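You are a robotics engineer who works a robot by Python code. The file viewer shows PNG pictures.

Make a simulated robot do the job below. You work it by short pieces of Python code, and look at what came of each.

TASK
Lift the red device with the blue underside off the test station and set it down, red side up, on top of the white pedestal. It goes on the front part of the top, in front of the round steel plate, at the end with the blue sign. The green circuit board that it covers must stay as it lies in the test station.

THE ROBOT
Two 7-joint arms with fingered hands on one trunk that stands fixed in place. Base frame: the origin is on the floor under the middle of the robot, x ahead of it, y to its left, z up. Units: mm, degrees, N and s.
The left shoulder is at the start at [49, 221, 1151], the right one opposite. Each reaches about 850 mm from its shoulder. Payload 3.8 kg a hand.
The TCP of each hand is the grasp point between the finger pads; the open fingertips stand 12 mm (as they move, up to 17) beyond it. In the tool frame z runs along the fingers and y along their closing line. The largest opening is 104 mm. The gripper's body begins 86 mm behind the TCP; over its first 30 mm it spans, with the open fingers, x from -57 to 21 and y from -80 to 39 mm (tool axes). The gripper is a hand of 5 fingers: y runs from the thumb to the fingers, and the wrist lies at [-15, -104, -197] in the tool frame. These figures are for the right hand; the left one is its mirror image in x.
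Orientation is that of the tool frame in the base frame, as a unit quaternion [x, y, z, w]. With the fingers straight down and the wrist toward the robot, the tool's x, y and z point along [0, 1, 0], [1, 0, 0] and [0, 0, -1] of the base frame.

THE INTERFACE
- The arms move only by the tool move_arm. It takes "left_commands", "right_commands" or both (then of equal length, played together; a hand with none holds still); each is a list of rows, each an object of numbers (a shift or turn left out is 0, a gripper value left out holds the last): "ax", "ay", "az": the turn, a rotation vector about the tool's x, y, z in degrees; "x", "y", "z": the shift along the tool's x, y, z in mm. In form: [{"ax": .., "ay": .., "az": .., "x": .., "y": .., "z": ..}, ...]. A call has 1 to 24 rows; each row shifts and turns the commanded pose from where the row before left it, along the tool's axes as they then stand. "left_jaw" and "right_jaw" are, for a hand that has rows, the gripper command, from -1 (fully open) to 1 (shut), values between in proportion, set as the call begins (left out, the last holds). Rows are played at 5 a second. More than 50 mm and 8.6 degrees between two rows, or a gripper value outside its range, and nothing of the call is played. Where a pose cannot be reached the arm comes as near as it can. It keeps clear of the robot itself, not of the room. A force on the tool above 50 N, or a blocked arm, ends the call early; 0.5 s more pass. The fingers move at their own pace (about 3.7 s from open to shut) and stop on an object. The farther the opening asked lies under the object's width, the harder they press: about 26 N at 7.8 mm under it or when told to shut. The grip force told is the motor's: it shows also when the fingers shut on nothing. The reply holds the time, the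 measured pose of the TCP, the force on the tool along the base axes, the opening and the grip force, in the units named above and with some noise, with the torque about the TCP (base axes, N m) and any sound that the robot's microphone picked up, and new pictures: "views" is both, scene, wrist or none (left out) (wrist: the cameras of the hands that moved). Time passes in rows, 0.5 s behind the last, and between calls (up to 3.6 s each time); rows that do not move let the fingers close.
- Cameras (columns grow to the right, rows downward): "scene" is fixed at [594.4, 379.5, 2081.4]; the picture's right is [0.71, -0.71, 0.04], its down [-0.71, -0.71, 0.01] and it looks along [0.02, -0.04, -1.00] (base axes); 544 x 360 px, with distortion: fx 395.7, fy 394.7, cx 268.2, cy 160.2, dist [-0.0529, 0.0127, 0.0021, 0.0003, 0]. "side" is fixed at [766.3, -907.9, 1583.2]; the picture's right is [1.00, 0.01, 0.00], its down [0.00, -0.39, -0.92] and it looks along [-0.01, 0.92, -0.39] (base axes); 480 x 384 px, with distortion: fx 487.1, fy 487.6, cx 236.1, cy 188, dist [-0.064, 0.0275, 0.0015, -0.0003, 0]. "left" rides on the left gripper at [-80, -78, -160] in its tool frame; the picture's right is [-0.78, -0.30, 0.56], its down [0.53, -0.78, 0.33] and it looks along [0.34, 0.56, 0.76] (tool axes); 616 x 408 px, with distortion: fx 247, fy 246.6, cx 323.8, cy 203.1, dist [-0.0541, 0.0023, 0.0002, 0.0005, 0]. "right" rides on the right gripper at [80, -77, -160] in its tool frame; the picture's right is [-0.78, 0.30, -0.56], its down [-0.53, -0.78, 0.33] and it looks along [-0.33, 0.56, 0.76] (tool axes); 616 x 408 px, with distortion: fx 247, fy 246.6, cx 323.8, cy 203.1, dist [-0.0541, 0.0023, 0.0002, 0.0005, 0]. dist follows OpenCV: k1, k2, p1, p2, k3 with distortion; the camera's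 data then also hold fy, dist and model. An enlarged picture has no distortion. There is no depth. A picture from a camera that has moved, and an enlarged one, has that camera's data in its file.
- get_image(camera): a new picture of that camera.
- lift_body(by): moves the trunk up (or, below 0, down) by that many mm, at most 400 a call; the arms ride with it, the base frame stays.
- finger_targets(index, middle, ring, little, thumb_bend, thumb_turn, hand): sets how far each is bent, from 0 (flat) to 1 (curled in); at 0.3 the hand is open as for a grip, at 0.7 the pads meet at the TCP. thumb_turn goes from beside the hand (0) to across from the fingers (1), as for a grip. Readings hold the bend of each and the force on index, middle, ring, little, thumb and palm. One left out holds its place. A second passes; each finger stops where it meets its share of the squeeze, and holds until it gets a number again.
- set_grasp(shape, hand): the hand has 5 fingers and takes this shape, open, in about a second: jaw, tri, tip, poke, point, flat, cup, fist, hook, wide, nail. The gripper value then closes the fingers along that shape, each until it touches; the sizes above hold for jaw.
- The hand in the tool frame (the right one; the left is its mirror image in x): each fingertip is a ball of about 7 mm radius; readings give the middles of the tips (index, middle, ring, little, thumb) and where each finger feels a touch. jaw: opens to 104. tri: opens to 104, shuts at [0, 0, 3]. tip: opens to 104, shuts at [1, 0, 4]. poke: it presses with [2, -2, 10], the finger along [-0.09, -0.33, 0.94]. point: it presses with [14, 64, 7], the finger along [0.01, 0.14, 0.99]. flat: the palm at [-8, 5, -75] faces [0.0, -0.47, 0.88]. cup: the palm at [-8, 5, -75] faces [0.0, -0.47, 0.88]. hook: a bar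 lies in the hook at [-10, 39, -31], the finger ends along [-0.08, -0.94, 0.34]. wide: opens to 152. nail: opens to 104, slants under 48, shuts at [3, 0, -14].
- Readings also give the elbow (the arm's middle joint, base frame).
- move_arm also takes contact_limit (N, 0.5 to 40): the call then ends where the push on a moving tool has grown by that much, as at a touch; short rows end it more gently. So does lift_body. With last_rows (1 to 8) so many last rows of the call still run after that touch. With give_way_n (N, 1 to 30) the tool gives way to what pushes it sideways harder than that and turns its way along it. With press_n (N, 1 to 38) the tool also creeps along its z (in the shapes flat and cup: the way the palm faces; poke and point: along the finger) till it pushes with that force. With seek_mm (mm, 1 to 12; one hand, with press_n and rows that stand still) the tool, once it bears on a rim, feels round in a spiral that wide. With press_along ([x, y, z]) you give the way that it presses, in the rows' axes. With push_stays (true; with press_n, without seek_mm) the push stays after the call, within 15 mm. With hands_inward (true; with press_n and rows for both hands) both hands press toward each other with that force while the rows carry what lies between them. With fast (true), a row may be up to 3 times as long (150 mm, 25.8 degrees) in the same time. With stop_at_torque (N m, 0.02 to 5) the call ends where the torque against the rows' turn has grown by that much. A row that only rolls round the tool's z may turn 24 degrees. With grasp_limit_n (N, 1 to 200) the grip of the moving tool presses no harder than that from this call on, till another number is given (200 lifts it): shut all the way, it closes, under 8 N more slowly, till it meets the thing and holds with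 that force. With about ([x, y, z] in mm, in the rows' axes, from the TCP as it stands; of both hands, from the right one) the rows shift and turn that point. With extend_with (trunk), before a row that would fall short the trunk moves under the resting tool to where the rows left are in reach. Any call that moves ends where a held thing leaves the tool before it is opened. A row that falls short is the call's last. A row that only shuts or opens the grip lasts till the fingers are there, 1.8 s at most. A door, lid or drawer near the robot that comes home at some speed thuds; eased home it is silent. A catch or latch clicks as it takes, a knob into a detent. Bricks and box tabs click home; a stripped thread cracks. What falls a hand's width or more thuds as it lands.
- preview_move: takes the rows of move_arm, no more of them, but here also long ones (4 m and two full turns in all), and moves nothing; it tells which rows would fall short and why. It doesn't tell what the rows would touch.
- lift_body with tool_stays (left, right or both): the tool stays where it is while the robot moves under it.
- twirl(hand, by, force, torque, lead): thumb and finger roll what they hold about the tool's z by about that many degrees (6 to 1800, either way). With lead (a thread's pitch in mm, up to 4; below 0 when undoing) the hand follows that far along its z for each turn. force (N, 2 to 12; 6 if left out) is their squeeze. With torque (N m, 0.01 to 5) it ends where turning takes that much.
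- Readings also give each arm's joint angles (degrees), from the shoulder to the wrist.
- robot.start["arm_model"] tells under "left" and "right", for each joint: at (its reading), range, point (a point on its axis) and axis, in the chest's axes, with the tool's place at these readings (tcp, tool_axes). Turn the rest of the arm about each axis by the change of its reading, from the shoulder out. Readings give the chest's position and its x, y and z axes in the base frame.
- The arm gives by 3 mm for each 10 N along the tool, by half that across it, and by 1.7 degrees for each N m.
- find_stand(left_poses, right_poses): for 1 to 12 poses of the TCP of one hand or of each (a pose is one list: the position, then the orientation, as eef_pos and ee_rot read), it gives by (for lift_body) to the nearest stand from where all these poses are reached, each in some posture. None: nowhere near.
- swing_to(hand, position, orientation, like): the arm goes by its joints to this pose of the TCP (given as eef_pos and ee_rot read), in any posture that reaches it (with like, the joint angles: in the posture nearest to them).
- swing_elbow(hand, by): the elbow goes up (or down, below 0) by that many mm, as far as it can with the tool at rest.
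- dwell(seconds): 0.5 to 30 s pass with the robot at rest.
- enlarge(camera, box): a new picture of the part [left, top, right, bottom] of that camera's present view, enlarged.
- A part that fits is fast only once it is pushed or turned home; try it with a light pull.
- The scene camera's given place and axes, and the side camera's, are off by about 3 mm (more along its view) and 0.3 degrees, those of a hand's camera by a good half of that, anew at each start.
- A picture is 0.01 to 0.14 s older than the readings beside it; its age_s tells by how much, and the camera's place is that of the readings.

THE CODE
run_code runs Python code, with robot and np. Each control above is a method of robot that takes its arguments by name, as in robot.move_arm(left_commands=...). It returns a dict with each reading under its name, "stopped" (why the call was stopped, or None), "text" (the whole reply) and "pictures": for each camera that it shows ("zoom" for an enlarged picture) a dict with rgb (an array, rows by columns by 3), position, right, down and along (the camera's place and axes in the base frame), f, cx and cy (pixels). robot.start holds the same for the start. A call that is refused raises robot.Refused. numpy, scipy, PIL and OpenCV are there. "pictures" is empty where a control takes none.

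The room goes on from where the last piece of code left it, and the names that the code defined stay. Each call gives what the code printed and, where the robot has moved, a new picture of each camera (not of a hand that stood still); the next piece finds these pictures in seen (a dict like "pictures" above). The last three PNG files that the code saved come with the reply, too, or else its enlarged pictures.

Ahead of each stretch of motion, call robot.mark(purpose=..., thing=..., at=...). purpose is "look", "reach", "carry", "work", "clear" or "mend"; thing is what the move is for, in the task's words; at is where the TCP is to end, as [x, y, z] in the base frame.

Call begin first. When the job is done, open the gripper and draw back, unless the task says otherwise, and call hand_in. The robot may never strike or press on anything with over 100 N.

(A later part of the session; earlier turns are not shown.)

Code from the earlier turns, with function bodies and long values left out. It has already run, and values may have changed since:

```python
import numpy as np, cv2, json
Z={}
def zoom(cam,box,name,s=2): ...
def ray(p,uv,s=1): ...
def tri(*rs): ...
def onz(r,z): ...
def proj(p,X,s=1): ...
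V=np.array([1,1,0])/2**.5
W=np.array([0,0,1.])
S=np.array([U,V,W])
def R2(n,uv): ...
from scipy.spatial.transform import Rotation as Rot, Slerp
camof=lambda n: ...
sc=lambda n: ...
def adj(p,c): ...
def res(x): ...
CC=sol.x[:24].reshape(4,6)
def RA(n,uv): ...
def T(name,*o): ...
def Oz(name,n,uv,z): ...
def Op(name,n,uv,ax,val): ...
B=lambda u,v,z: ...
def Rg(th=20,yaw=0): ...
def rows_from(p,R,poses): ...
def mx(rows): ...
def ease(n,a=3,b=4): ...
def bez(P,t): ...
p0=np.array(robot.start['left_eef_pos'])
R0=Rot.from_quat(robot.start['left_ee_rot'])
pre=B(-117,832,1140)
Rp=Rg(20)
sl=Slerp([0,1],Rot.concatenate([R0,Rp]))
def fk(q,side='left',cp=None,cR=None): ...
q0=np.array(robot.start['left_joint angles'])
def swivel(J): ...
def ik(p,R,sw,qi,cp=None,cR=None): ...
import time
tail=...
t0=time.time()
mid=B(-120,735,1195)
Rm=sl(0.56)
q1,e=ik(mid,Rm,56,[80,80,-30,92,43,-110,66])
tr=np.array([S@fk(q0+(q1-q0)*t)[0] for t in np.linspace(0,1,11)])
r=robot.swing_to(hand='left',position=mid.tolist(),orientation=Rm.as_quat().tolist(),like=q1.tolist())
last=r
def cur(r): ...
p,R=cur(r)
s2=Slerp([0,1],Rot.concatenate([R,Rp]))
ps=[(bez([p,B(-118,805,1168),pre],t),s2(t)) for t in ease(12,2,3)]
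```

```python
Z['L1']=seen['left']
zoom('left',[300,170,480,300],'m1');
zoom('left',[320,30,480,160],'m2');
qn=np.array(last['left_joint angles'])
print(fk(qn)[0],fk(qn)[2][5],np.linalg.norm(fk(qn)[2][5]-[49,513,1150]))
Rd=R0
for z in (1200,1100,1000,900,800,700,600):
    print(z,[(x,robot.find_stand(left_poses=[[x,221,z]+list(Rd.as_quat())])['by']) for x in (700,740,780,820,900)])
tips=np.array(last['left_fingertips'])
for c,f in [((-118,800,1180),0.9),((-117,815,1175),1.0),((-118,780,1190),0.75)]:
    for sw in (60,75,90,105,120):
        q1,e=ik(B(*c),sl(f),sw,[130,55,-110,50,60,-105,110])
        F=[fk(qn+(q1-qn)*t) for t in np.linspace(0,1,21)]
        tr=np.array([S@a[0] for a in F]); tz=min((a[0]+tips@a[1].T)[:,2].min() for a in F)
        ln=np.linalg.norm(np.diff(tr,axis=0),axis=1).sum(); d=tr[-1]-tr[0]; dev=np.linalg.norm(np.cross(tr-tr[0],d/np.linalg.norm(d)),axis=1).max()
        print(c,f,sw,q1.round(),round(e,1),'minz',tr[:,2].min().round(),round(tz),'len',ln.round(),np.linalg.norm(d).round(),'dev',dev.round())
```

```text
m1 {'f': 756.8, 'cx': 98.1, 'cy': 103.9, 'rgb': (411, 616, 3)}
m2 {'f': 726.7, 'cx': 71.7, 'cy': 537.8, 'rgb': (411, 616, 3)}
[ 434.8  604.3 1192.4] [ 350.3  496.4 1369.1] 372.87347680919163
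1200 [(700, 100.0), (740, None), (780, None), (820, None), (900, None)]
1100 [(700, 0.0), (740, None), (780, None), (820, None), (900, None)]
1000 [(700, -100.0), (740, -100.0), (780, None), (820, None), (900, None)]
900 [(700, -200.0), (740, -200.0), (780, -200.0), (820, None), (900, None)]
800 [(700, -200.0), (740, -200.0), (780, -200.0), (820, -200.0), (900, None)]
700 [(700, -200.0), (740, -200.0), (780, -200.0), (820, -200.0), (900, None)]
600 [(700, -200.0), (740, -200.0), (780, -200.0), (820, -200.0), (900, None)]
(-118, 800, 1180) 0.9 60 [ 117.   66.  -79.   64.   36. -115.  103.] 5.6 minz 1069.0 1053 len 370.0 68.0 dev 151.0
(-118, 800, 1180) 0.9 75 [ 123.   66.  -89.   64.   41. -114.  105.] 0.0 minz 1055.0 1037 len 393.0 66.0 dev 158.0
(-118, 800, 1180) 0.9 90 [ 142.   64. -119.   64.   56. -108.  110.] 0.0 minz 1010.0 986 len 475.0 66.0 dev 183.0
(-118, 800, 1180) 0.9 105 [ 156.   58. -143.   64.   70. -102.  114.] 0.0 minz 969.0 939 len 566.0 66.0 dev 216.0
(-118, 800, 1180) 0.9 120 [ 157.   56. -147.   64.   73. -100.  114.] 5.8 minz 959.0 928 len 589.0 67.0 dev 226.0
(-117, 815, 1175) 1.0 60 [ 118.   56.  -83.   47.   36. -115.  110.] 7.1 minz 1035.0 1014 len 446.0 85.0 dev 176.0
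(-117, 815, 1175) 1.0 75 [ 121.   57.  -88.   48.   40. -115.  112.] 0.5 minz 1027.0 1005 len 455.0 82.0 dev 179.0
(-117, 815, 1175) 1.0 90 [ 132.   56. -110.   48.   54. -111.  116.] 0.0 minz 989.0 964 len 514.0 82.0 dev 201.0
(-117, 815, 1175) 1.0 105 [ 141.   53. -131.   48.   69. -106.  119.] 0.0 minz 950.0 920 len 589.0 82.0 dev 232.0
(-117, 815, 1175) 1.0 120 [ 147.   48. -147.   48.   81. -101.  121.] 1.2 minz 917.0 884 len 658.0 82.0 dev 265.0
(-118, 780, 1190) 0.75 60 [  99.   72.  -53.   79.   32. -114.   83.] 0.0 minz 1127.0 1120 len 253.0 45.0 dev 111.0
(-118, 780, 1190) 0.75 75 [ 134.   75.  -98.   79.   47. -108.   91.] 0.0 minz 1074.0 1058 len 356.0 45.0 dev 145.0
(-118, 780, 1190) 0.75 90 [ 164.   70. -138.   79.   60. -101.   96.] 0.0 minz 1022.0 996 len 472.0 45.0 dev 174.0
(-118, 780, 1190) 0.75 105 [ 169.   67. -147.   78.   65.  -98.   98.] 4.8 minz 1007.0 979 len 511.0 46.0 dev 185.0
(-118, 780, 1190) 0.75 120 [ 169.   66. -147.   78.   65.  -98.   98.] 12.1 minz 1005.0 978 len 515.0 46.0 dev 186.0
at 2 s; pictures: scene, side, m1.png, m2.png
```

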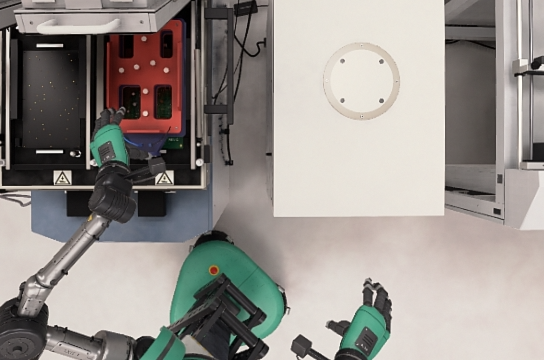

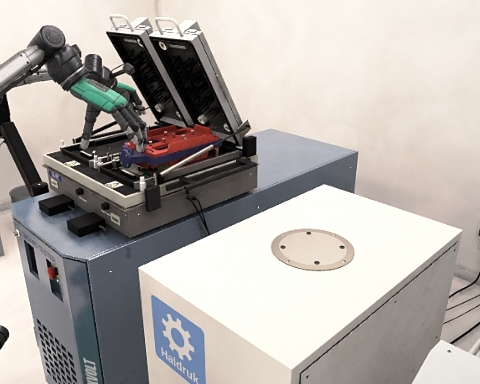

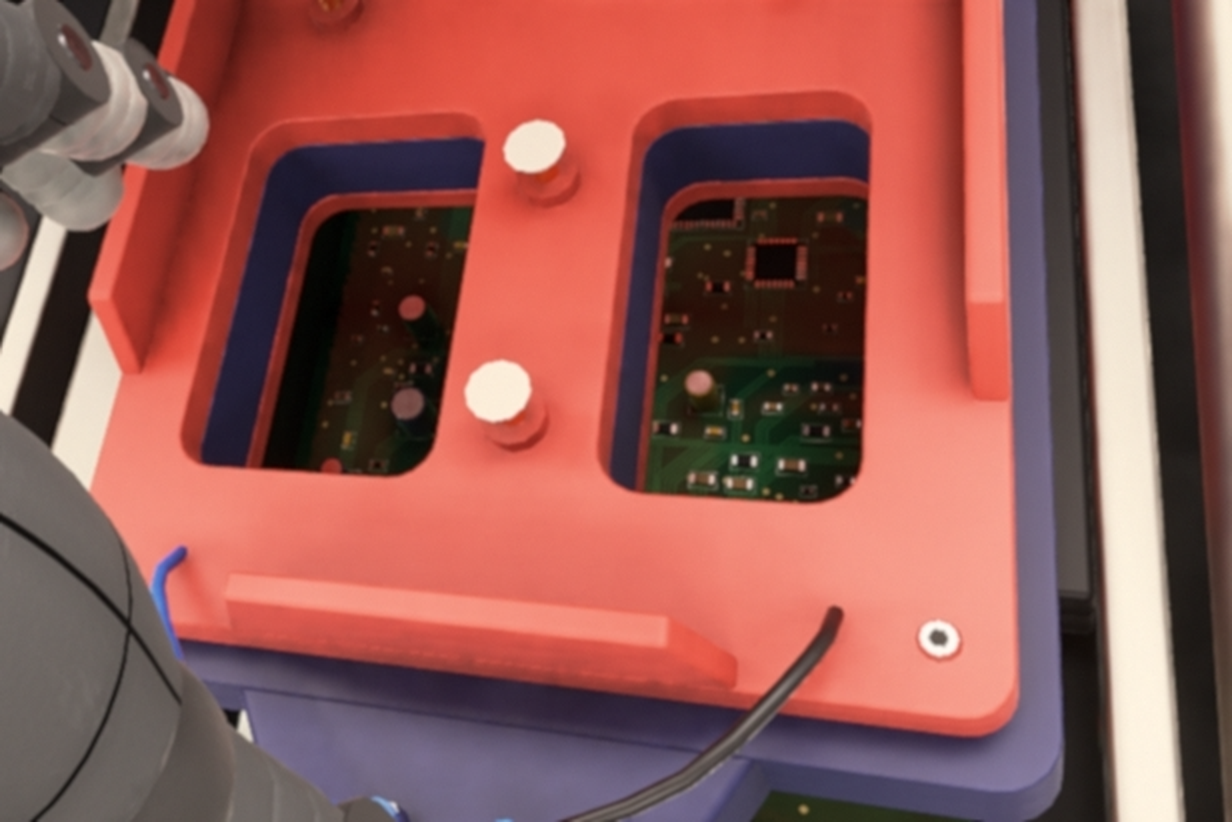

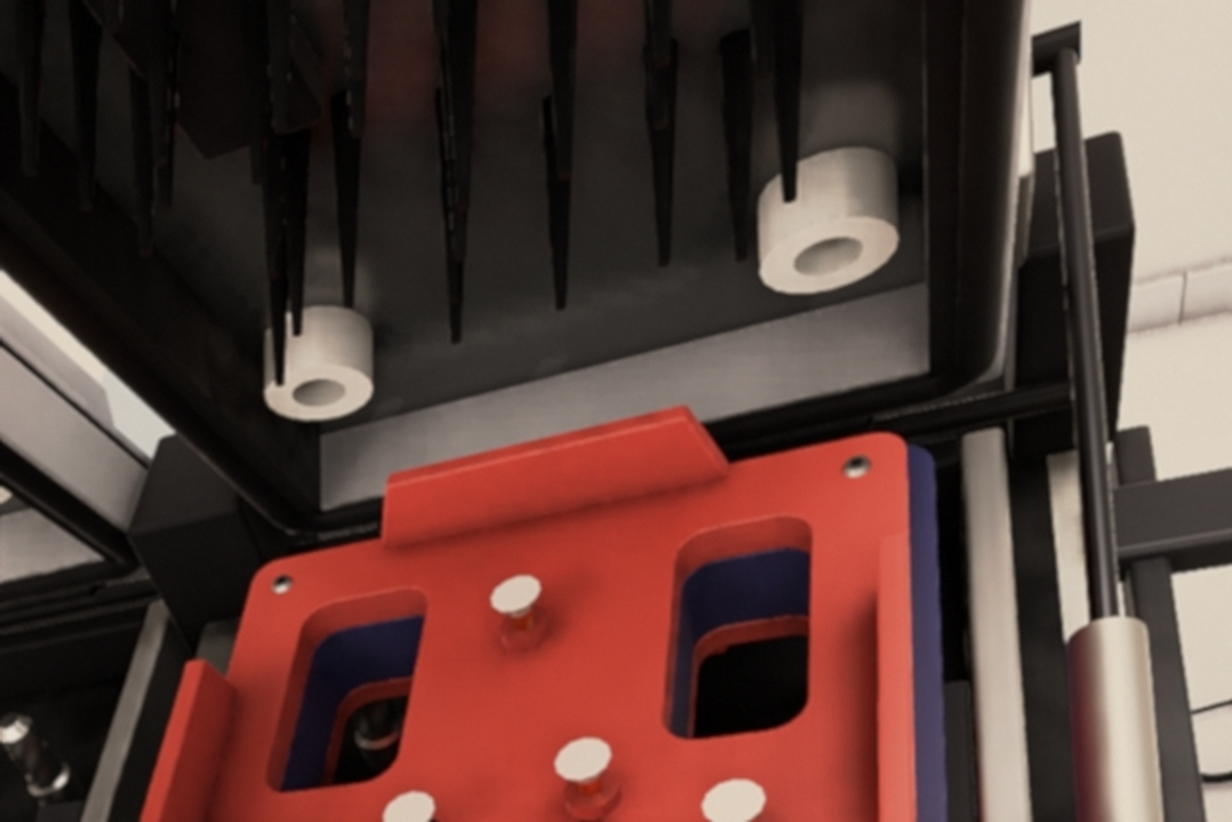

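```python
chest_p=np.array(last['chest position']); chest_R=np.array(last['chest axes']).T
for nm,a,b in [('screwNR',('m1',(939,638)),('d1',(518,337))),('cup1',('m1',(498,391)),('d1',(461,202))),('cup2',('m1',(535,146)),('d1',(620,162))),('screwFR',('m2',(856,466)),('d2',(664,294))),('screwFL',('m2',(282,583)),('d2',(326,191))),('bushR',('m2',(828,256)),('d4',(688,658))),('bushL',('m2',(318,392)),('d4',(443,586))),('rod1',('m2',(741,260)),('d4',(547,565))),('rod2',('m2',(664,264)),('d4',(511,543))),('rod3',('m2',(561,308)),('d4',(474,544))),('rod4',('m2',(456,342)),('d4',(430,533))),('farfin',('m2',(686,407)),('d4',(533,657)))]:
    X,e=tri(R2(*a),RA(*b)); print(nm,S@X,e)
for nm,uv in [('barL',(462,290)),('barR',(615,290)),('far R',(750,95)),('far L',(380,116)),('near R',(730,497)),('near L',(300,471))]: print(nm,S@onz(R2('m1',uv),1092.5))
def miss(p,R):
    w=p+R.apply([14.7,-104.5,-197.2]); s=fk(qn)[2][1]; d=np.linalg.norm(w-s)
    from scipy.optimize import brentq
    q4=brentq(lambda a:np.linalg.norm(fk([0,90,0,a,0,0,0])[2][5]-s)-d,15,144)
    ws=fk([0,90,0,q4,0,0,0])[2][5]-s
    return np.degrees(np.arccos((w-s)[1]/d)-np.arccos(ws[1]/d))
print('now',miss(*cur(last)))
for c in [(-120,735,1150),(-135,735,1150),(-135,745,1145),(-150,750,1150),(-125,740,1142)]:
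    for roll in (-60,-65):
      for th in (15,20):
        R=Rg(th)*Rot.from_euler('z',-roll,degrees=True)
        print(c,roll,th,round(miss(B(*c),R),1),round(np.degrees((R*cur(last)[1].inv()).magnitude()),1))
```

```text
screwNR [ -43.4  755.1 1094. ] [1.7, 1.7]
cup1 [-116.3  789.4 1107.9] [1.5, 1.5]
cup2 [-115.8  843.7 1108.4] [1.4, 1.4]
screwFR [ -42.5 1012.7 1095.2] [0.9, 0.9]
screwFL [-195.6 1010.4 1096.6] [1.1, 1.1]
Traceback (most recent call last):
  File "code15", line 4, in <module>
    X,e=tri(R2(*a),RA(*b)); print(nm,S@X,e)
                   ~~^^^^
  File "code6", line 46, in RA
    def RA(n,uv): return ray(adj(Z[n],CC[cams.index(camof(n))]),uv,sc(n))
                                         ~~~~~~~~~~^^^^^^^^^^
ValueError: 'd4' is not in list
at 2 s; pictures: none, as the robot has not moved
```

```python
_c=camof
camof=lambda n: 'side' if n[0]=='d' else _c(n)
for nm,a,b in [('bushR',('m2',(828,256)),('d4',(688,658))),('bushL',('m2',(318,392)),('d4',(443,586))),('rod1',('m2',(741,260)),('d4',(547,565))),('rod2',('m2',(664,264)),('d4',(511,543))),('rod3',('m2',(561,308)),('d4',(474,544))),('rod4',('m2',(456,342)),('d4',(430,533))),('farfin',('m2',(686,407)),('d4',(533,657)))]:
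    X,e=tri(R2(*a),RA(*b)); print(nm,S@X,e)
for nm,uv in [('barL',(462,290)),('barR',(615,290)),('far R',(750,95)),('far L',(380,116)),('near R',(730,497)),('near L',(300,471))]: print(nm,S@onz(R2('m1',uv),1092.5))
from scipy.optimize import brentq
def miss(p,R):
    w=p+R.apply([14.7,-104.5,-197.2]); s=fk(qn)[2][1]; d=np.linalg.norm(w-s)
    q4=brentq(lambda a:np.linalg.norm(fk([0,90,0,a,0,0,0])[2][5]-s)-d,15,144)
    ws=fk([0,90,0,q4,0,0,0])[2][5]-s
    return np.degrees(np.arccos((w-s)[1]/d)-np.arccos(ws[1]/d))
print('now',miss(*cur(last)),S@cur(last)[1].as_matrix()*100)
for c in [(-120,735,1150),(-135,735,1150),(-135,745,1145),(-150,750,1150),(-125,740,1142)]:
    print(c,'same R',miss(B(*c),cur(last)[1]))
    for roll in (60,):
      for th in (15,20):
        R=Rg(th)*Rot.from_euler('z',roll,degrees=True)
        print(c,roll,th,round(miss(B(*c),R),1),round(np.degrees((R*cur(last)[1].inv()).magnitude()),1))
```

```text
bushR [ -48.3 1074.8 1112. ] [2.2, 2.2]
bushL [-190.4 1075.1 1112.5] [1.6, 1.6]
rod1 [ -62.9 1016.  1154.4] [0.5, 0.5]
rod2 [ -78.3 1012.2 1160.6] [0.5, 0.5]
rod3 [-102.6 1015.1 1155.2] [0.4, 0.4]
rod4 [-128.3 1015.2 1154.4] [0.1, 0.1]
farfin [ -80.4 1024.1 1114.6] [0.8, 0.8]
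barL [-131.8  820.7 1092.5]
barR [-100.3  820.7 1092.5]
far R [ -77.4  866.2 1092.5]
far L [-158.4  866.4 1092.5]
near R [ -76.   778.8 1092.5]
near L [-159.7  778.7 1092.5]
now 2.7423676253429807 [[-85.6 -50.3  12.1]
 [-47.5  85.7  20.2]
 [-20.5  11.6 -97.2]]
(-120, 735, 1150) same R -1.8500623069562767
(-120, 735, 1150) 60 15 -0.8 7.7
(-120, 735, 1150) 60 20 -3.4 10.8
(-135, 735, 1150) same R -3.710989600157154
(-135, 735, 1150) 60 15 -2.9 7.7
(-135, 735, 1150) 60 20 -5.6 10.8
(-135, 745, 1145) same R -3.025987704820007
(-135, 745, 1145) 60 15 -2.2 7.7
(-135, 745, 1145) 60 20 -4.9 10.8
(-150, 750, 1150) same R -3.6691646070221204
(-150, 750, 1150) 60 15 -3.1 7.7
(-150, 750, 1150) 60 20 -5.9 10.8
(-125, 740, 1142) same R -2.6762697993571334
(-125, 740, 1142) 60 15 -1.7 7.7
(-125, 740, 1142) 60 20 -4.3 10.8
at 2 s; pictures: none, as the robot has not moved
```

```python
def show(r,keys=('time','stopped','left_eef_pos','left_wrist_force','left_torque','left_grip_width','left_grasp_force','left_bend','left_finger forces','left_fingertips','left_joint angles','left_elbow','chest position')):
    print('\n'.join(l for l in r['text'].split('\n') if not l.startswith('right_') and not l.startswith('chest axes') and not l.startswith('trunk')))
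    print('stopped',r['stopped'],'uvz',S@np.array(r['left_eef_pos']))
cmd=(mid,Rm)
m2=B(-125,738,1146)
print(miss(m2,Rm))
ps=[(mid+(m2-mid)*t,Rm) for t in ease(5,1,2)]
r=robot.move_arm(left_commands=rows_from(*cmd,ps),left_jaw=1-2*54/104); last=r; cmd=ps[-1]; show(r)
chest_p=np.array(last['chest position']); chest_R=np.array(last['chest axes']).T
qn=np.array(r['left_joint angles']); pf,Rf,Jf=fk(qn); print(miss(pf,Rot.from_matrix(Rf)),Jf[3],swivel(Jf))
q=qn
for sw in np.arange(swivel(Jf),45,-3):
    q,e=ik(pf,Rot.from_matrix(Rf),sw,q); print(round(sw),q.round(),round(e,1),(fk(q)[2][3][2]-Jf[3][2]).round(1))
```

```text
-2.1811843944736418
time: 3.7
left_eef_pos: [432.8, 611.3, 1145.7]
left_ee_rot: [0.132, 0.984, 0.044, 0.109]
left_wrist_force: [-0.1, 0.6, 0.3]
left_torque: [-0.02, 0.03, 0.02]
left_grip_width: 52.5
left_grasp_force: 0.0
left_shape: jaw
left_bend: [0.49, 0.49, 0.49, 0.49, 0.5, 1.0]
left_finger forces: [0.0, 0.0, 0.1, 0.0, 0.1, 0.0]
left_fingertips: [[-5.6, 34.7, 3.6], [11.2, 33.0, 4.3], [27.0, 34.0, 0.4], [43.3, 37.5, -11.6], [0.2, -33.4, 3.8]]
left_joint angles: [29.3, 121.9, -17.5, 99.8, 79.3, -71.4, 84.6]
left_elbow: [18.2, 473.7, 1297.9]
left joints allow a turn about the tool's z of: [140.0, -100.0]
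chest position: [8.6, 0.4, 1156.9]
stopped None uvz [-126.2  738.3 1145.7]
-2.6878977594536195 [  20.4  473.9 1298.6] 110.80139849770745
111 [ 29. 122. -18. 100.  79. -71.  85.] 0.0 0.0
108 [ 31. 120. -17. 100.  77. -74.  84.] 0.0 -9.9
105 [ 32. 117. -16. 100.  75. -76.  84.] 0.0 -20.0
102 [ 34. 115. -16. 100.  74. -78.  83.] 0.0 -30.2
99 [ 35. 113. -16. 100.  72. -80.  82.] 0.0 -40.5
96 [ 37. 110. -16. 100.  70. -82.  82.] 0.0 -50.9
93 [ 39. 108. -16. 100.  68. -84.  81.] 0.0 -61.4
90 [ 41. 106. -16. 100.  66. -86.  80.] 0.0 -71.9
87 [ 44. 103. -17. 100.  64. -88.  79.] 0.0 -82.3
84 [ 47. 101. -18. 100.  62. -90.  78.] 0.0 -92.7
81 [ 52.  99. -21. 100.  59. -92.  77.] 0.0 -103.2
78 [ 60.  97. -27. 100.  57. -93.  76.] 0.0 -113.5
75 [ 73.  95. -38. 100.  55. -95.  75.] 0.0 -123.7
72 [101.  93. -65. 100.  53. -97.  73.] 0.0 -133.6
69 [ 149.   93. -111.  100.   51.  -99.   72.] 0.0 -143.6
66 [ 170.   94. -131.  100.   49. -100.   71.] 0.6 -149.4
63 [ 170.   94. -131.  100.   49. -100.   71.] 2.1 -149.9
60 [ 170.   94. -130.  100.   49. -100.   71.] 3.6 -150.3
57 [ 170.   94. -130.  100.   49. -100.   71.] 5.0 -150.8
54 [ 170.   94. -130.  100.   49. -100.   71.] 6.5 -151.3
51 [ 170.   94. -130.  100.   49. -100.   71.] 8.0 -151.7
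48 [ 170.   94. -130.  100.   49. -100.   71.] 9.5 -152.2
at 4 s; pictures: scene, left, side
```

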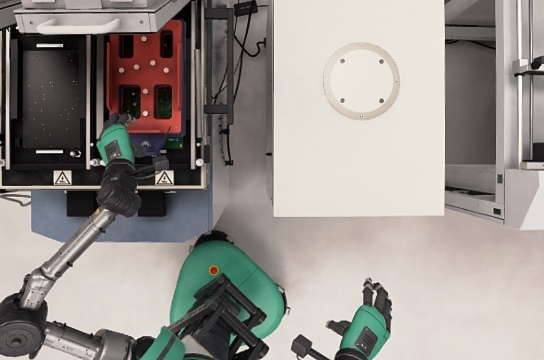

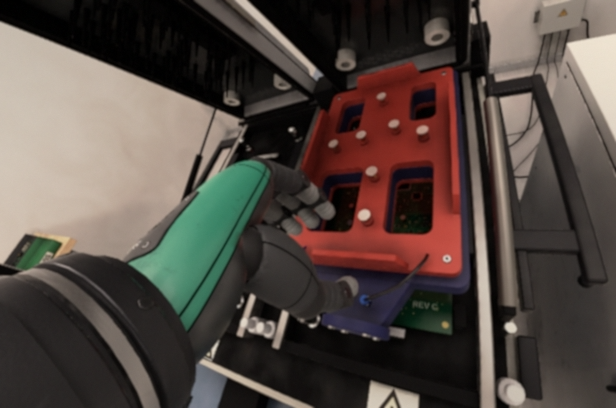

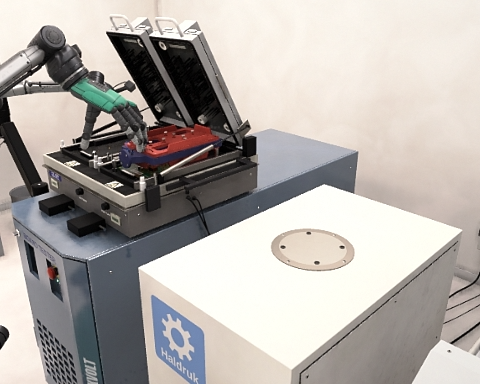

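```python
r=robot.swing_elbow(hand='left',by=-140); last=r; show(r)
p,R=cur(r); s2=Slerp([0,1],Rot.concatenate([R,Rp]))
pre=B(-116.5,838,1135)
ps=[(bez([p,B(-120,800,1148),pre],t),s2(t)) for t in ease(12,2,3)]
print(robot.preview_move(left_commands=rows_from(p,R,ps+tail))['text'])
```

```text
time: 5.7
left_eef_pos: [434.0, 612.9, 1145.0]
left_ee_rot: [0.132, 0.984, 0.045, 0.108]
left_wrist_force: [0.6, 0.8, -1.1]
left_torque: [0.02, 0.01, -0.01]
left_grip_width: 54.2
left_grasp_force: 0.1
left_shape: jaw
left_bend: [0.49, 0.49, 0.49, 0.49, 0.49, 1.0]
left_finger forces: [0.0, 0.1, 0.1, 0.0, 0.0, 0.0]
left_fingertips: [[-5.6, 34.7, 3.6], [10.7, 33.1, 2.6], [27.0, 34.0, 0.4], [43.3, 37.5, -11.6], [-0.4, -35.1, 2.9]]
left_joint angles: [80.8, 93.7, -44.8, 99.6, 54.3, -96.4, 73.7]
left_elbow: [58.8, 513.2, 1164.3]
chest position: [10.6, 0.2, 1153.6]
stopped None uvz [-126.5  740.3 1145. ]
every row is in reach
left fingertips at the last pose, as now bent (base frame): [[795.0, 161.0, 932.0], [783.0, 172.0, 927.0], [772.0, 184.0, 925.0], [761.0, 199.0, 931.0], [742.0, 116.0, 931.0]]
at 6 s; pictures: scene, side
```

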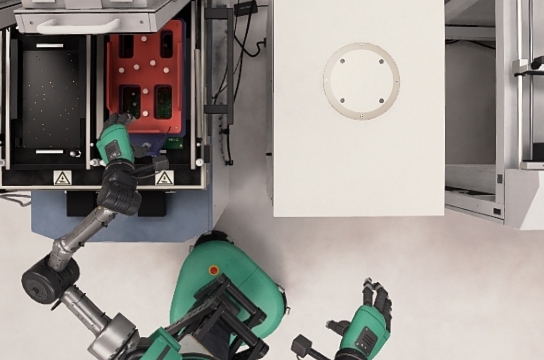

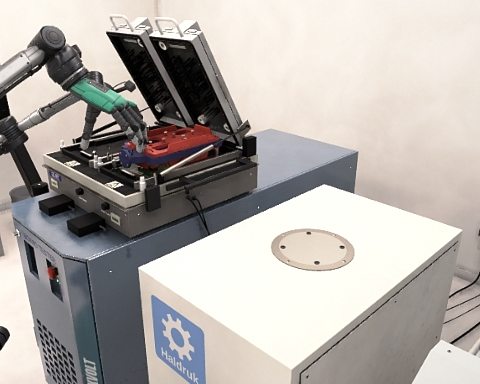

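```python
pre=B(-116.5,838,1137)
p,R=cur(last); s2=Slerp([0,1],Rot.concatenate([R,Rp]))
ps=[(bez([p,B(-120,805,1150),pre],t),s2(t)) for t in ease(12,1,3)]
rows=rows_from(p,R,ps); print(mx(rows))
t=robot.preview_move(left_commands=rows_from(p,R,ps+tail))['text']; assert t.startswith('every'),t
r=robot.move_arm(left_commands=rows); last=r; show(r); cmd=ps[-1]
print(np.degrees((cur(r)[1]*Rp.inv()).as_rotvec()))
zoom('left',[250,140,430,340],'n1');
zoom('side',[125,95,205,175],'d6');
zoom('scene',[105,65,195,135],'s4');
```

```text
(np.float64(12.39023813093183), np.float64(5.997613000648077))
time: 8.4
left_eef_pos: [508.5, 673.9, 1138.2]
left_ee_rot: [-0.377, 0.91, 0.065, 0.16]
left_wrist_force: [-1.1, 0.2, 0.4]
left_torque: [-0.03, 0.0, -0.01]
left_grip_width: 54.2
left_grasp_force: 0.0
left_shape: jaw
left_bend: [0.49, 0.49, 0.49, 0.49, 0.49, 1.0]
left_finger forces: [0.0, 0.1, 0.0, 0.0, 0.1, 0.0]
left_fingertips: [[-5.6, 34.7, 3.6], [10.7, 33.1, 2.6], [27.0, 34.0, 0.4], [43.3, 37.5, -11.6], [-0.4, -35.1, 2.9]]
left_joint angles: [99.4, 51.1, -47.2, 43.5, 9.6, -114.2, 103.7]
left_elbow: [249.7, 433.6, 1174.2]
left joints allow a turn about the tool's z of: [170.0, -10.0]
chest position: [10.4, 0.1, 1153.7]
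stopped None uvz [-117.   836.1 1138.2]
[-0.2 -0.  -0. ]
n1 {'f': 494.7, 'cx': 274.3, 'cy': 128.4, 'rgb': (411, 616, 3)}
d6 {'f': 2320.9, 'cx': 580.1, 'cy': 445.7, 'rgb': (384, 480, 3)}
s4 {'f': 1982.5, 'cx': 870.1, 'cy': 485.5, 'rgb': (358, 544, 3)}
at 8 s; pictures: scene, left, side, n1.png, d6.png, s4.png
```

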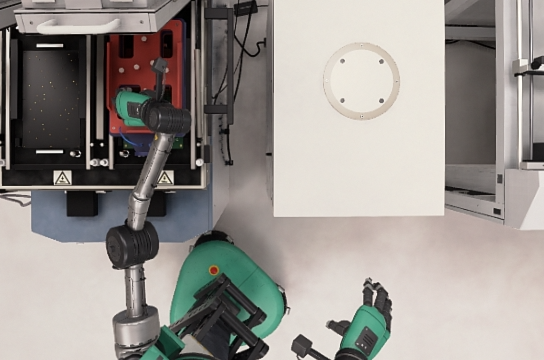

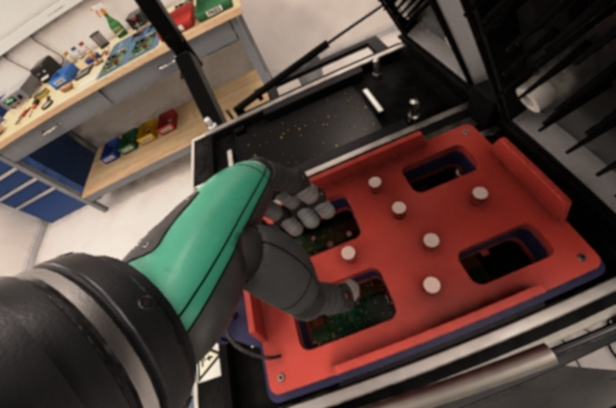

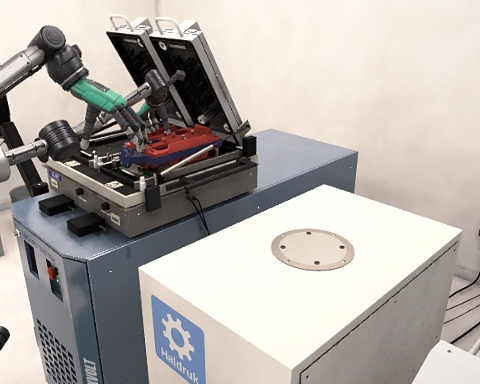

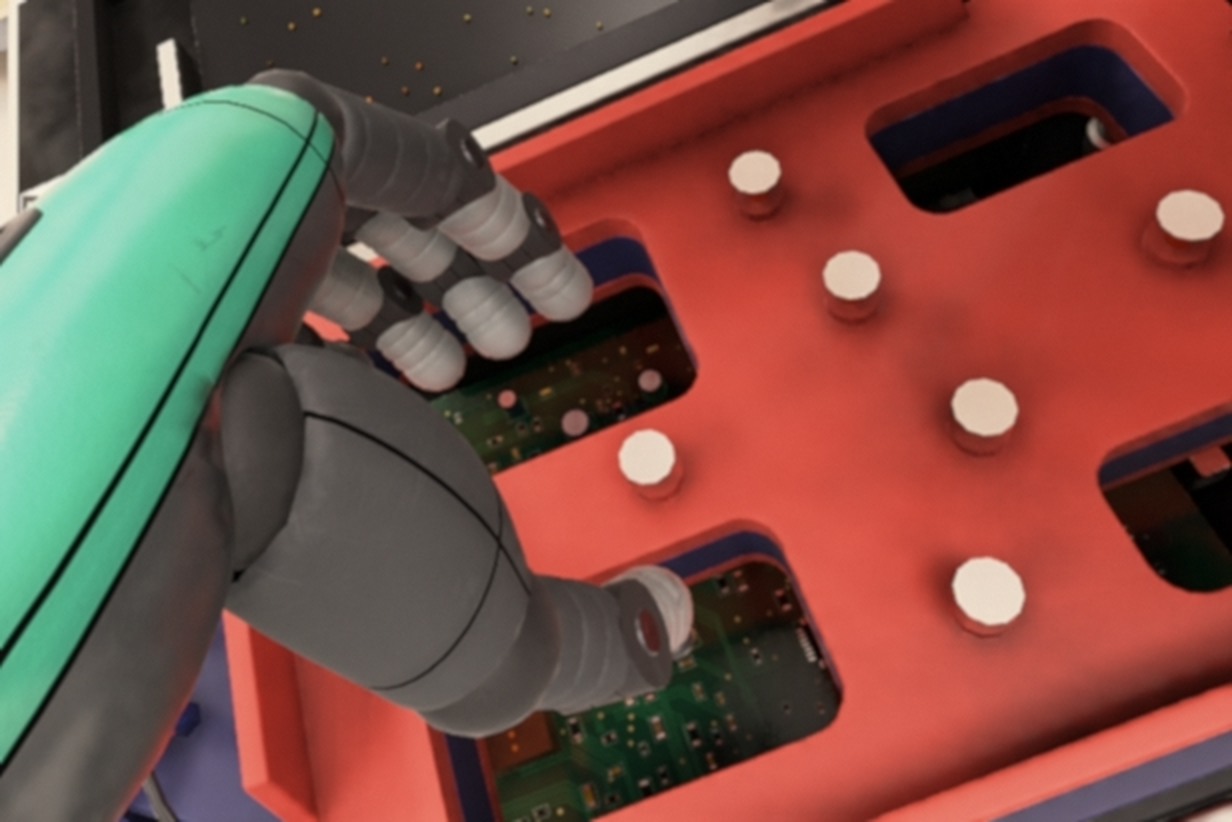

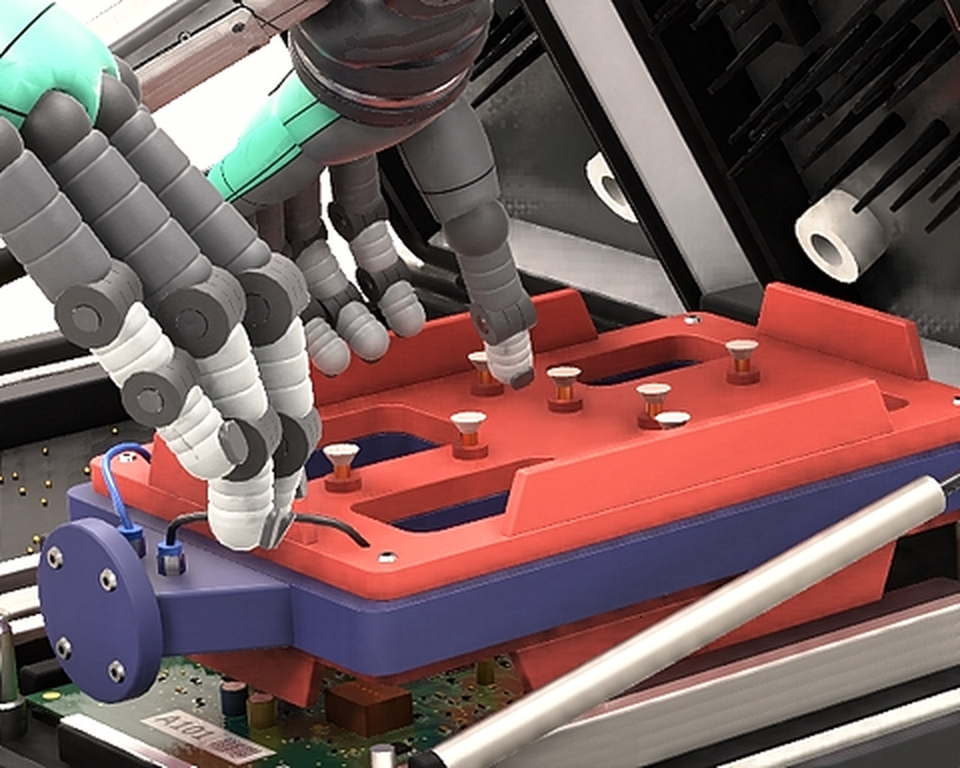

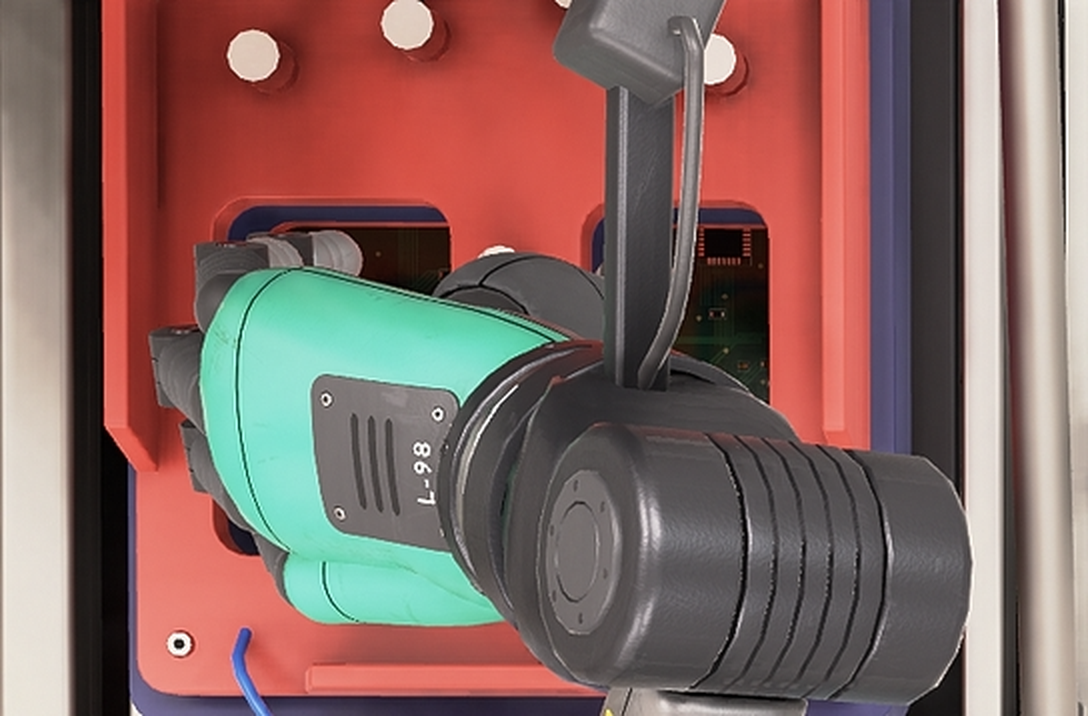

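```python
for nm,a,b in [('cup2',('n1',(647,457)),('m1',(535,146))),('cupF',('n1',(1189,214)),('m2',(516,593))),('cupMR',('n1',(984,407)),('m2',(583,759))),('cupR',('n1',(988,591)),('m2',(734,802)))]:
    X,e=tri(R2(*a),R2(*b)); print(nm,S@X,e,S@onz(R2(*a),1107.6))
for nm,uv in [('barL',(560,450)),('barL',(660,409)),('barR',(680,541)),('far R',(815,615)),('far L',(672,295)),('outer R',(720,768)),('outer L',(585,227))]: print(nm,S@onz(R2('n1',uv),1092.5))
for y in (95,123,180,197):
    o,d=R2('m1',(750,y)); print(S@(o+d*(866.2-o@V)/(d@V)))
p,R=cur(last)
for t in last['left_fingertips']:
    X=p+R.apply(t); print(S@X,proj(Z['n1'],X,2),proj(adj(Z['d6'],CC[1]),X,2),proj(adj(Z['s4'],CC[0]),X,2))
```

```text
cup2 [-117.1  846.8 1106.5] [1.0, 1.0] [-117.8  846.9 1107.6]
cupF [-120.4  974.4 1109.1] [1.1, 1.1] [-122.2  975.6 1107.6]
cupMR [ -99.1  915.8 1107.5] [1.1, 1.1] [-100.1  915.9 1107.6]
cupR [ -66.3  898.  1107.2] [1.1, 1.1] [ -67.4  898.  1107.6]
barL [-133.7  827.  1092.5]
barL [-133.7  853.4 1092.5]
barR [-102.3  846.2 1092.5]
far R [ -77.4  866.9 1092.5]
far L [-161.5  867.5 1092.5]
outer R [ -57.3  836.9 1092.5]
outer L [-191.7  853.5 1092.5]
[ -77.4  866.2 1092.5]
[ -78.7  866.2 1082.5]
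[ -81.8  866.2 1060.3]
[ -82.8  866.2 1053.2]
[-151.7  842.6 1136.6] [549.8 281.9] [404.  319.1] [314.2 251.5]
[-150.   826.9 1132. ] [492.  325.1] [371.4 340.9] [327.8 321.3]
[-150.9  810.8 1128.6] [430.2 356.3] [333.2 358.6] [329.1 391.6]
[-154.5  791.4 1134.3] [337.9 366.1] [280.5 351.6] [306.5 471. ]
[ -81.8  837.4 1135.7] [640.7 605.3] [511.9 363.3] [615.4 275.9]
at 8 s; pictures: none, as the robot has not moved
```

```python
p,R=cur(last); g=B(-117.5,846.5,1074)
robot.mark(purpose='reach',thing='red device',at=g.tolist())
ps=[(p+(g-p)*t,R) for t in ease(8,1,2)]
r=robot.move_arm(left_commands=rows_from(p,R,ps),contact_limit=8); last=r; show(r)
zoom('left',[250,160,420,340],'n2');
zoom('side',[125,105,205,175],'d7');
```

```text
time: 12.2
left_eef_pos: [515.8, 679.8, 1074.5]
left_ee_rot: [-0.377, 0.91, 0.065, 0.16]
left_wrist_force: [0.3, 0.6, 0.2]
left_torque: [0.02, -0.01, 0.02]
left_grip_width: 54.2
left_grasp_force: 0.2
left_shape: jaw
left_bend: [0.49, 0.49, 0.49, 0.49, 0.49, 1.0]
left_finger forces: [0.0, 0.0, 0.0, 0.0, 0.0, 0.0]
left_fingertips: [[-5.6, 34.7, 3.6], [10.7, 33.1, 2.6], [27.0, 34.0, 0.4], [43.3, 37.5, -11.6], [-0.4, -35.1, 2.9]]
left_joint angles: [90.5, 53.7, -47.2, 46.5, 15.3, -110.2, 109.9]
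left_elbow: [243.1, 446.5, 1141.2]
left joints allow a turn about the tool's z of: [180.0, -10.0]
chest position: [10.1, 0.1, 1153.9]
stopped None uvz [-116.   845.4 1074.5]
n2 {'f': 550.6, 'cx': 282.2, 'cy': 97.2, 'rgb': (411, 616, 3)}
d7 {'f': 2653.7, 'cx': 628.7, 'cy': 454.5, 'rgb': (384, 480, 3)}
at 12 s; pictures: scene, left, side, n2.png, d7.png
```

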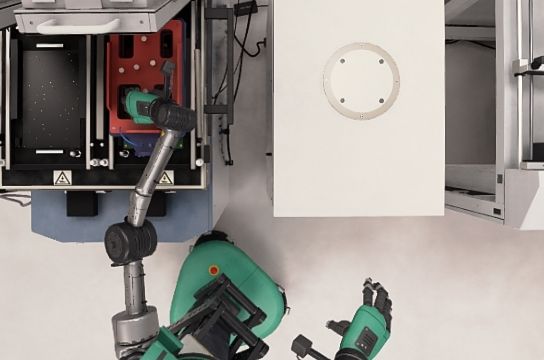

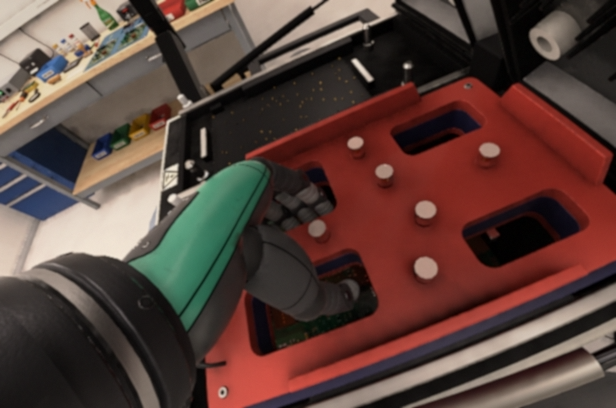

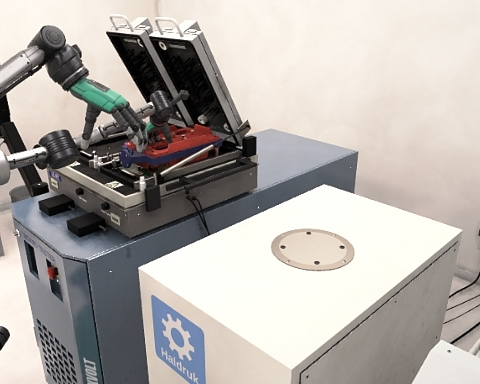

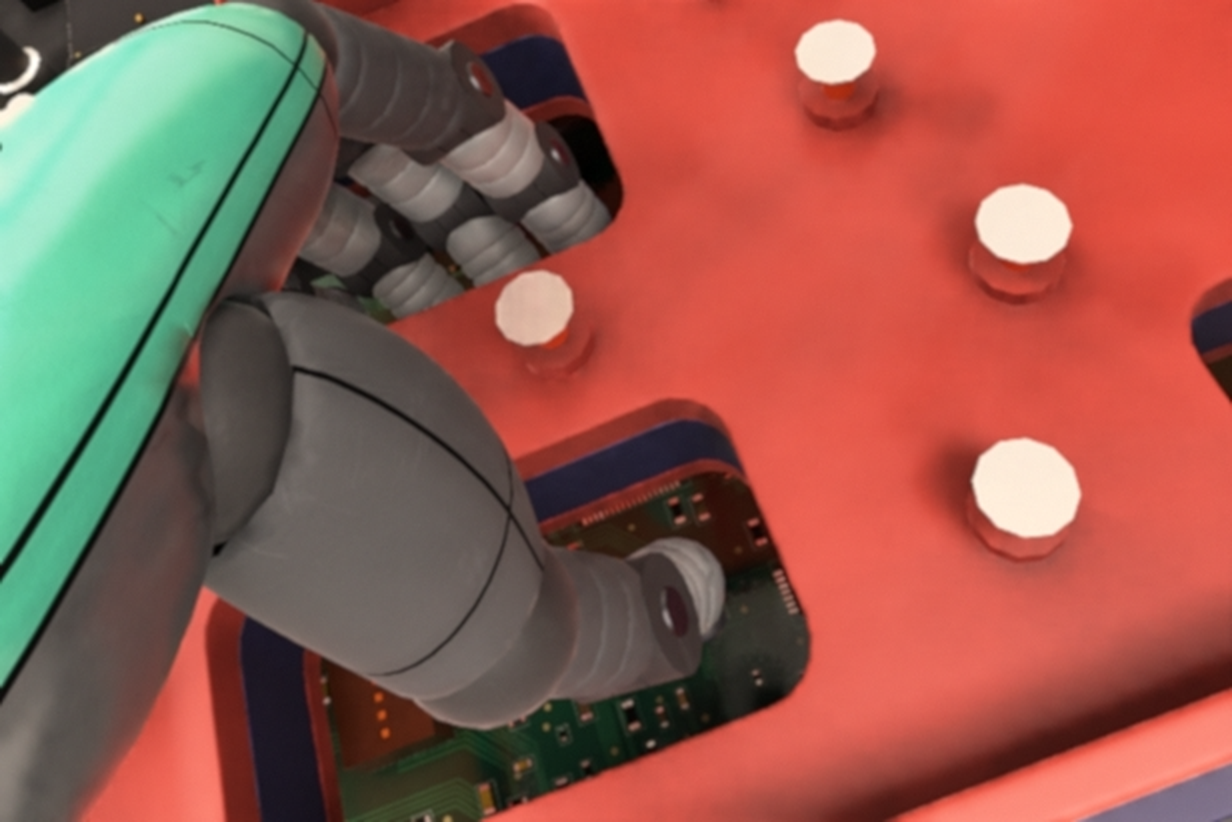

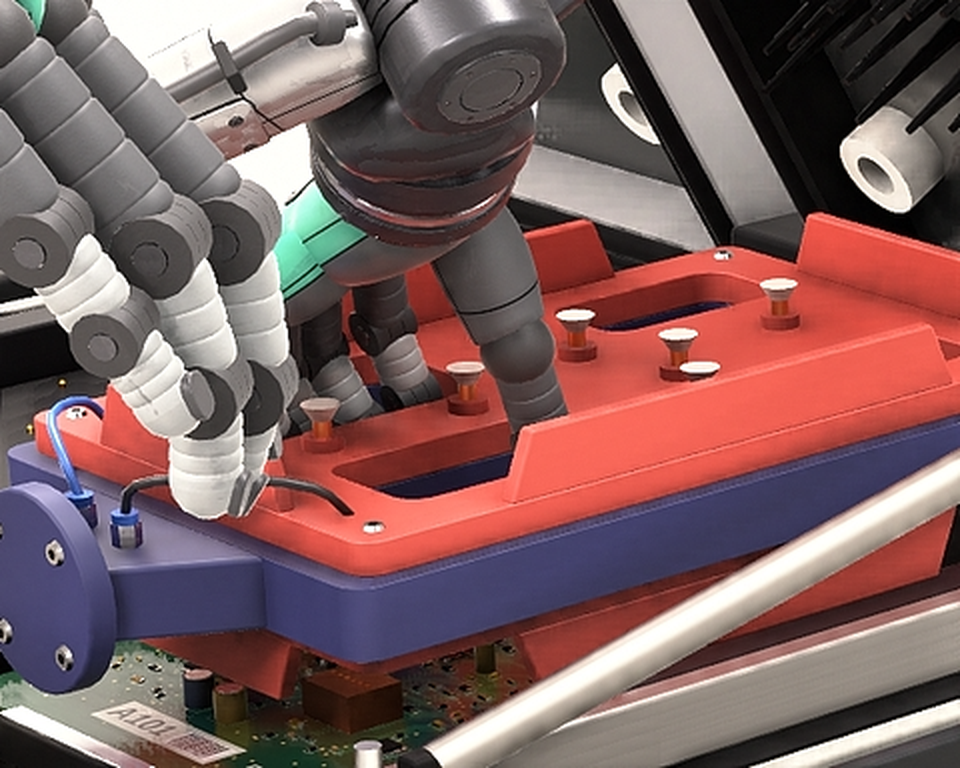

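```python
p,R=cur(last); g=B(-117.3,847,1074)
ps=[(p+(g-p)*t,R) for t in (0.5,1,1,1,1,1,1)]
r=robot.move_arm(left_commands=rows_from(p,R,ps),left_jaw=1); last=r; show(r); grip0=r
zoom('left',[250,160,420,340],'n3');
```

```text
time: 14.1
left_eef_pos: [516.6, 684.0, 1074.6]
left_ee_rot: [-0.378, 0.91, 0.066, 0.159]
left_wrist_force: [-1.5, -0.6, 0.2]
left_mean force: [-1.06, 0.98, 0.19]
left_torque: [0.03, -0.04, -0.16]
left_grip_width: 24.7
left_grasp_force: 25.7
left_shape: jaw
left_bend: [0.6, 0.59, 0.59, 0.61, 0.6, 1.0]
left_finger forces: [13.2, 6.2, 2.9, 2.5, 23.9, 0.1]
left_fingertips: [[-6.2, 19.9, 4.8], [10.6, 21.2, 4.0], [28.3, 20.9, 0.3], [43.6, 20.6, -12.6], [0.1, -19.9, 3.2]]
left_touch: [[-7.6, 15.7, 4.8], [10.7, 16.0, 4.5], [28.4, 15.5, -0.7], [42.8, 16.1, -11.1], [0.0, -15.5, 3.2]]
left_joint angles: [90.9, 53.5, -47.2, 45.4, 14.9, -109.7, 109.5]
left_elbow: [243.7, 442.9, 1148.3]
left joints allow a turn about the tool's z of: [180.0, -10.0]
chest position: [10.2, 0.3, 1153.8]
stopped None uvz [-118.4  849.  1074.6]
n3 {'f': 550.6, 'cx': 282.2, 'cy': 97.2, 'rgb': (411, 616, 3)}
at 14 s; pictures: scene, left, side, n3.png
```

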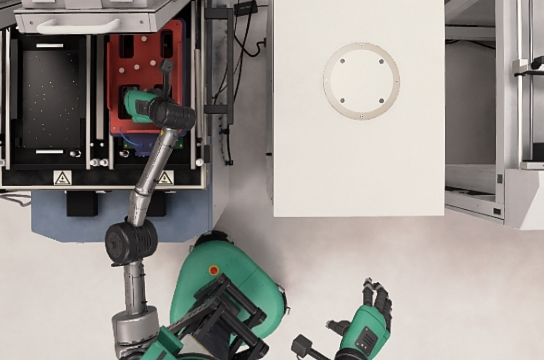

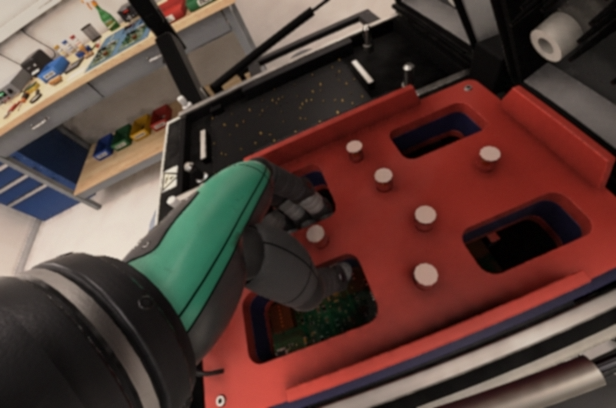

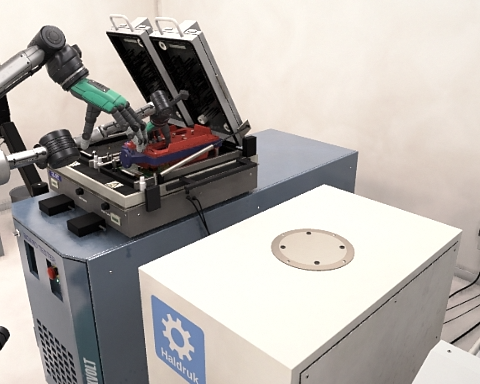

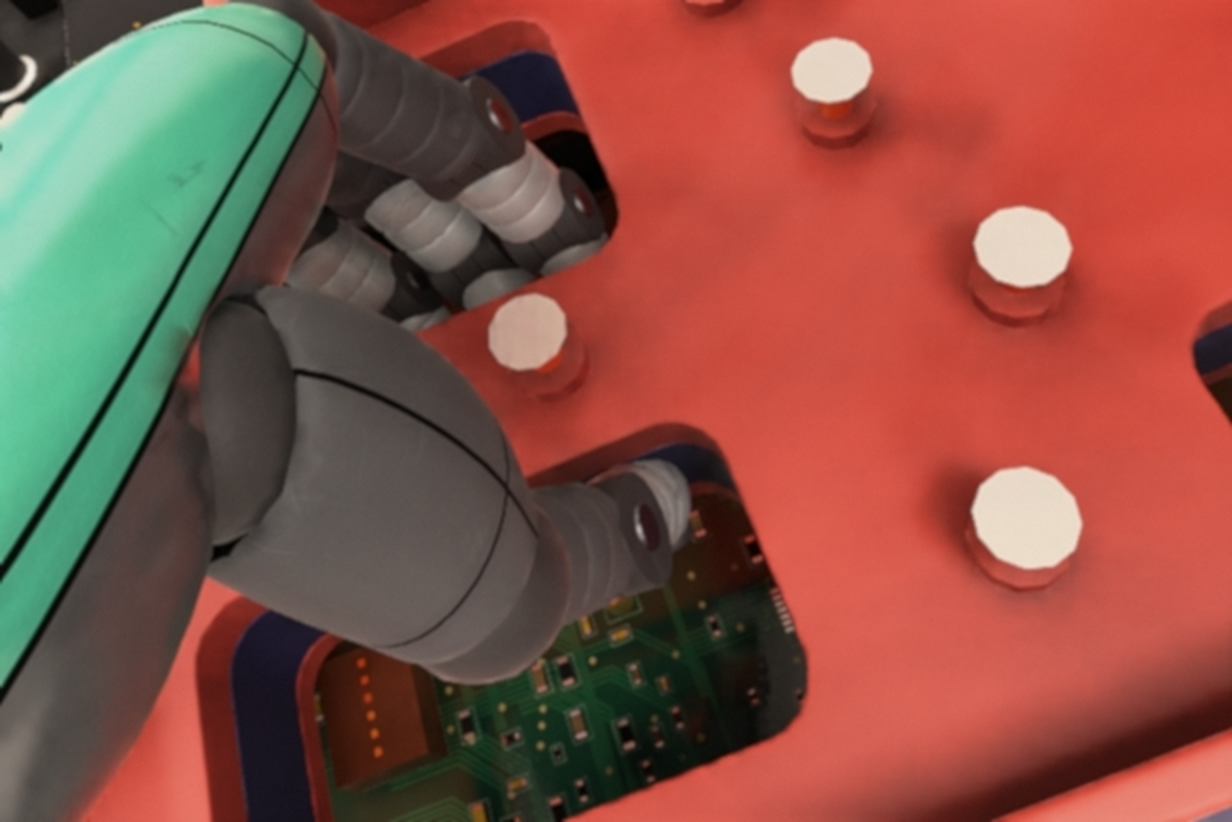

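```python
Z['G']=seen['left']
robot.mark(purpose='carry',thing='red device',at=B(440,642,937).tolist())
p,R=cur(last)
ps=[(p+W*20*t,R) for t in ease(7,2,2)]
r=robot.move_arm(left_commands=rows_from(p,R,ps)); last=r; show(r)
print('torque uvz',S@np.array(r['left_torque'])*1000)
zoom('left',[250,160,420,340],'n4');
zoom('side',[112,100,237,195],'d8');
```

```text
time: 16.6
left_eef_pos: [517.0, 683.2, 1094.8]
left_ee_rot: [-0.381, 0.909, 0.065, 0.157]
left_wrist_force: [-0.1, -1.0, -7.7]
left_torque: [-0.16, 0.1, 0.0]
left_grip_width: 23.1
left_grasp_force: 26.2
left_shape: jaw
left_bend: [0.59, 0.6, 0.61, 0.63, 0.6, 1.0]
left_finger forces: [12.7, 6.1, 2.5, 1.0, 21.9, 0.1]
left_fingertips: [[-4.7, 20.5, 4.0], [12.0, 19.6, 4.2], [26.9, 19.0, 0.7], [43.8, 18.7, -13.3], [-0.2, -20.5, 2.2]]
left_touch: [[-5.4, 16.9, 4.8], [11.3, 15.6, 3.4], [26.9, 14.2, 0.6], [42.7, 13.3, -13.0], [-1.1, -15.6, 2.9]]
left_joint angles: [94.5, 52.1, -47.6, 43.0, 13.0, -110.5, 107.4]
left_elbow: [247.9, 438.8, 1156.2]
left joints allow a turn about the tool's z of: [170.0, -10.0]
chest position: [11.1, 0.7, 1154.9]
stopped None uvz [-117.5  848.7 1094.8]
torque uvz [-183.8  -42.4    0. ]
n4 {'f': 550.6, 'cx': 282.2, 'cy': 97.2, 'rgb': (411, 616, 3)}
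d8 {'f': 1858.4, 'cx': 476.4, 'cy': 347.6, 'rgb': (384, 480, 3)}
at 17 s; pictures: scene, left, side, n4.png, d8.png
```

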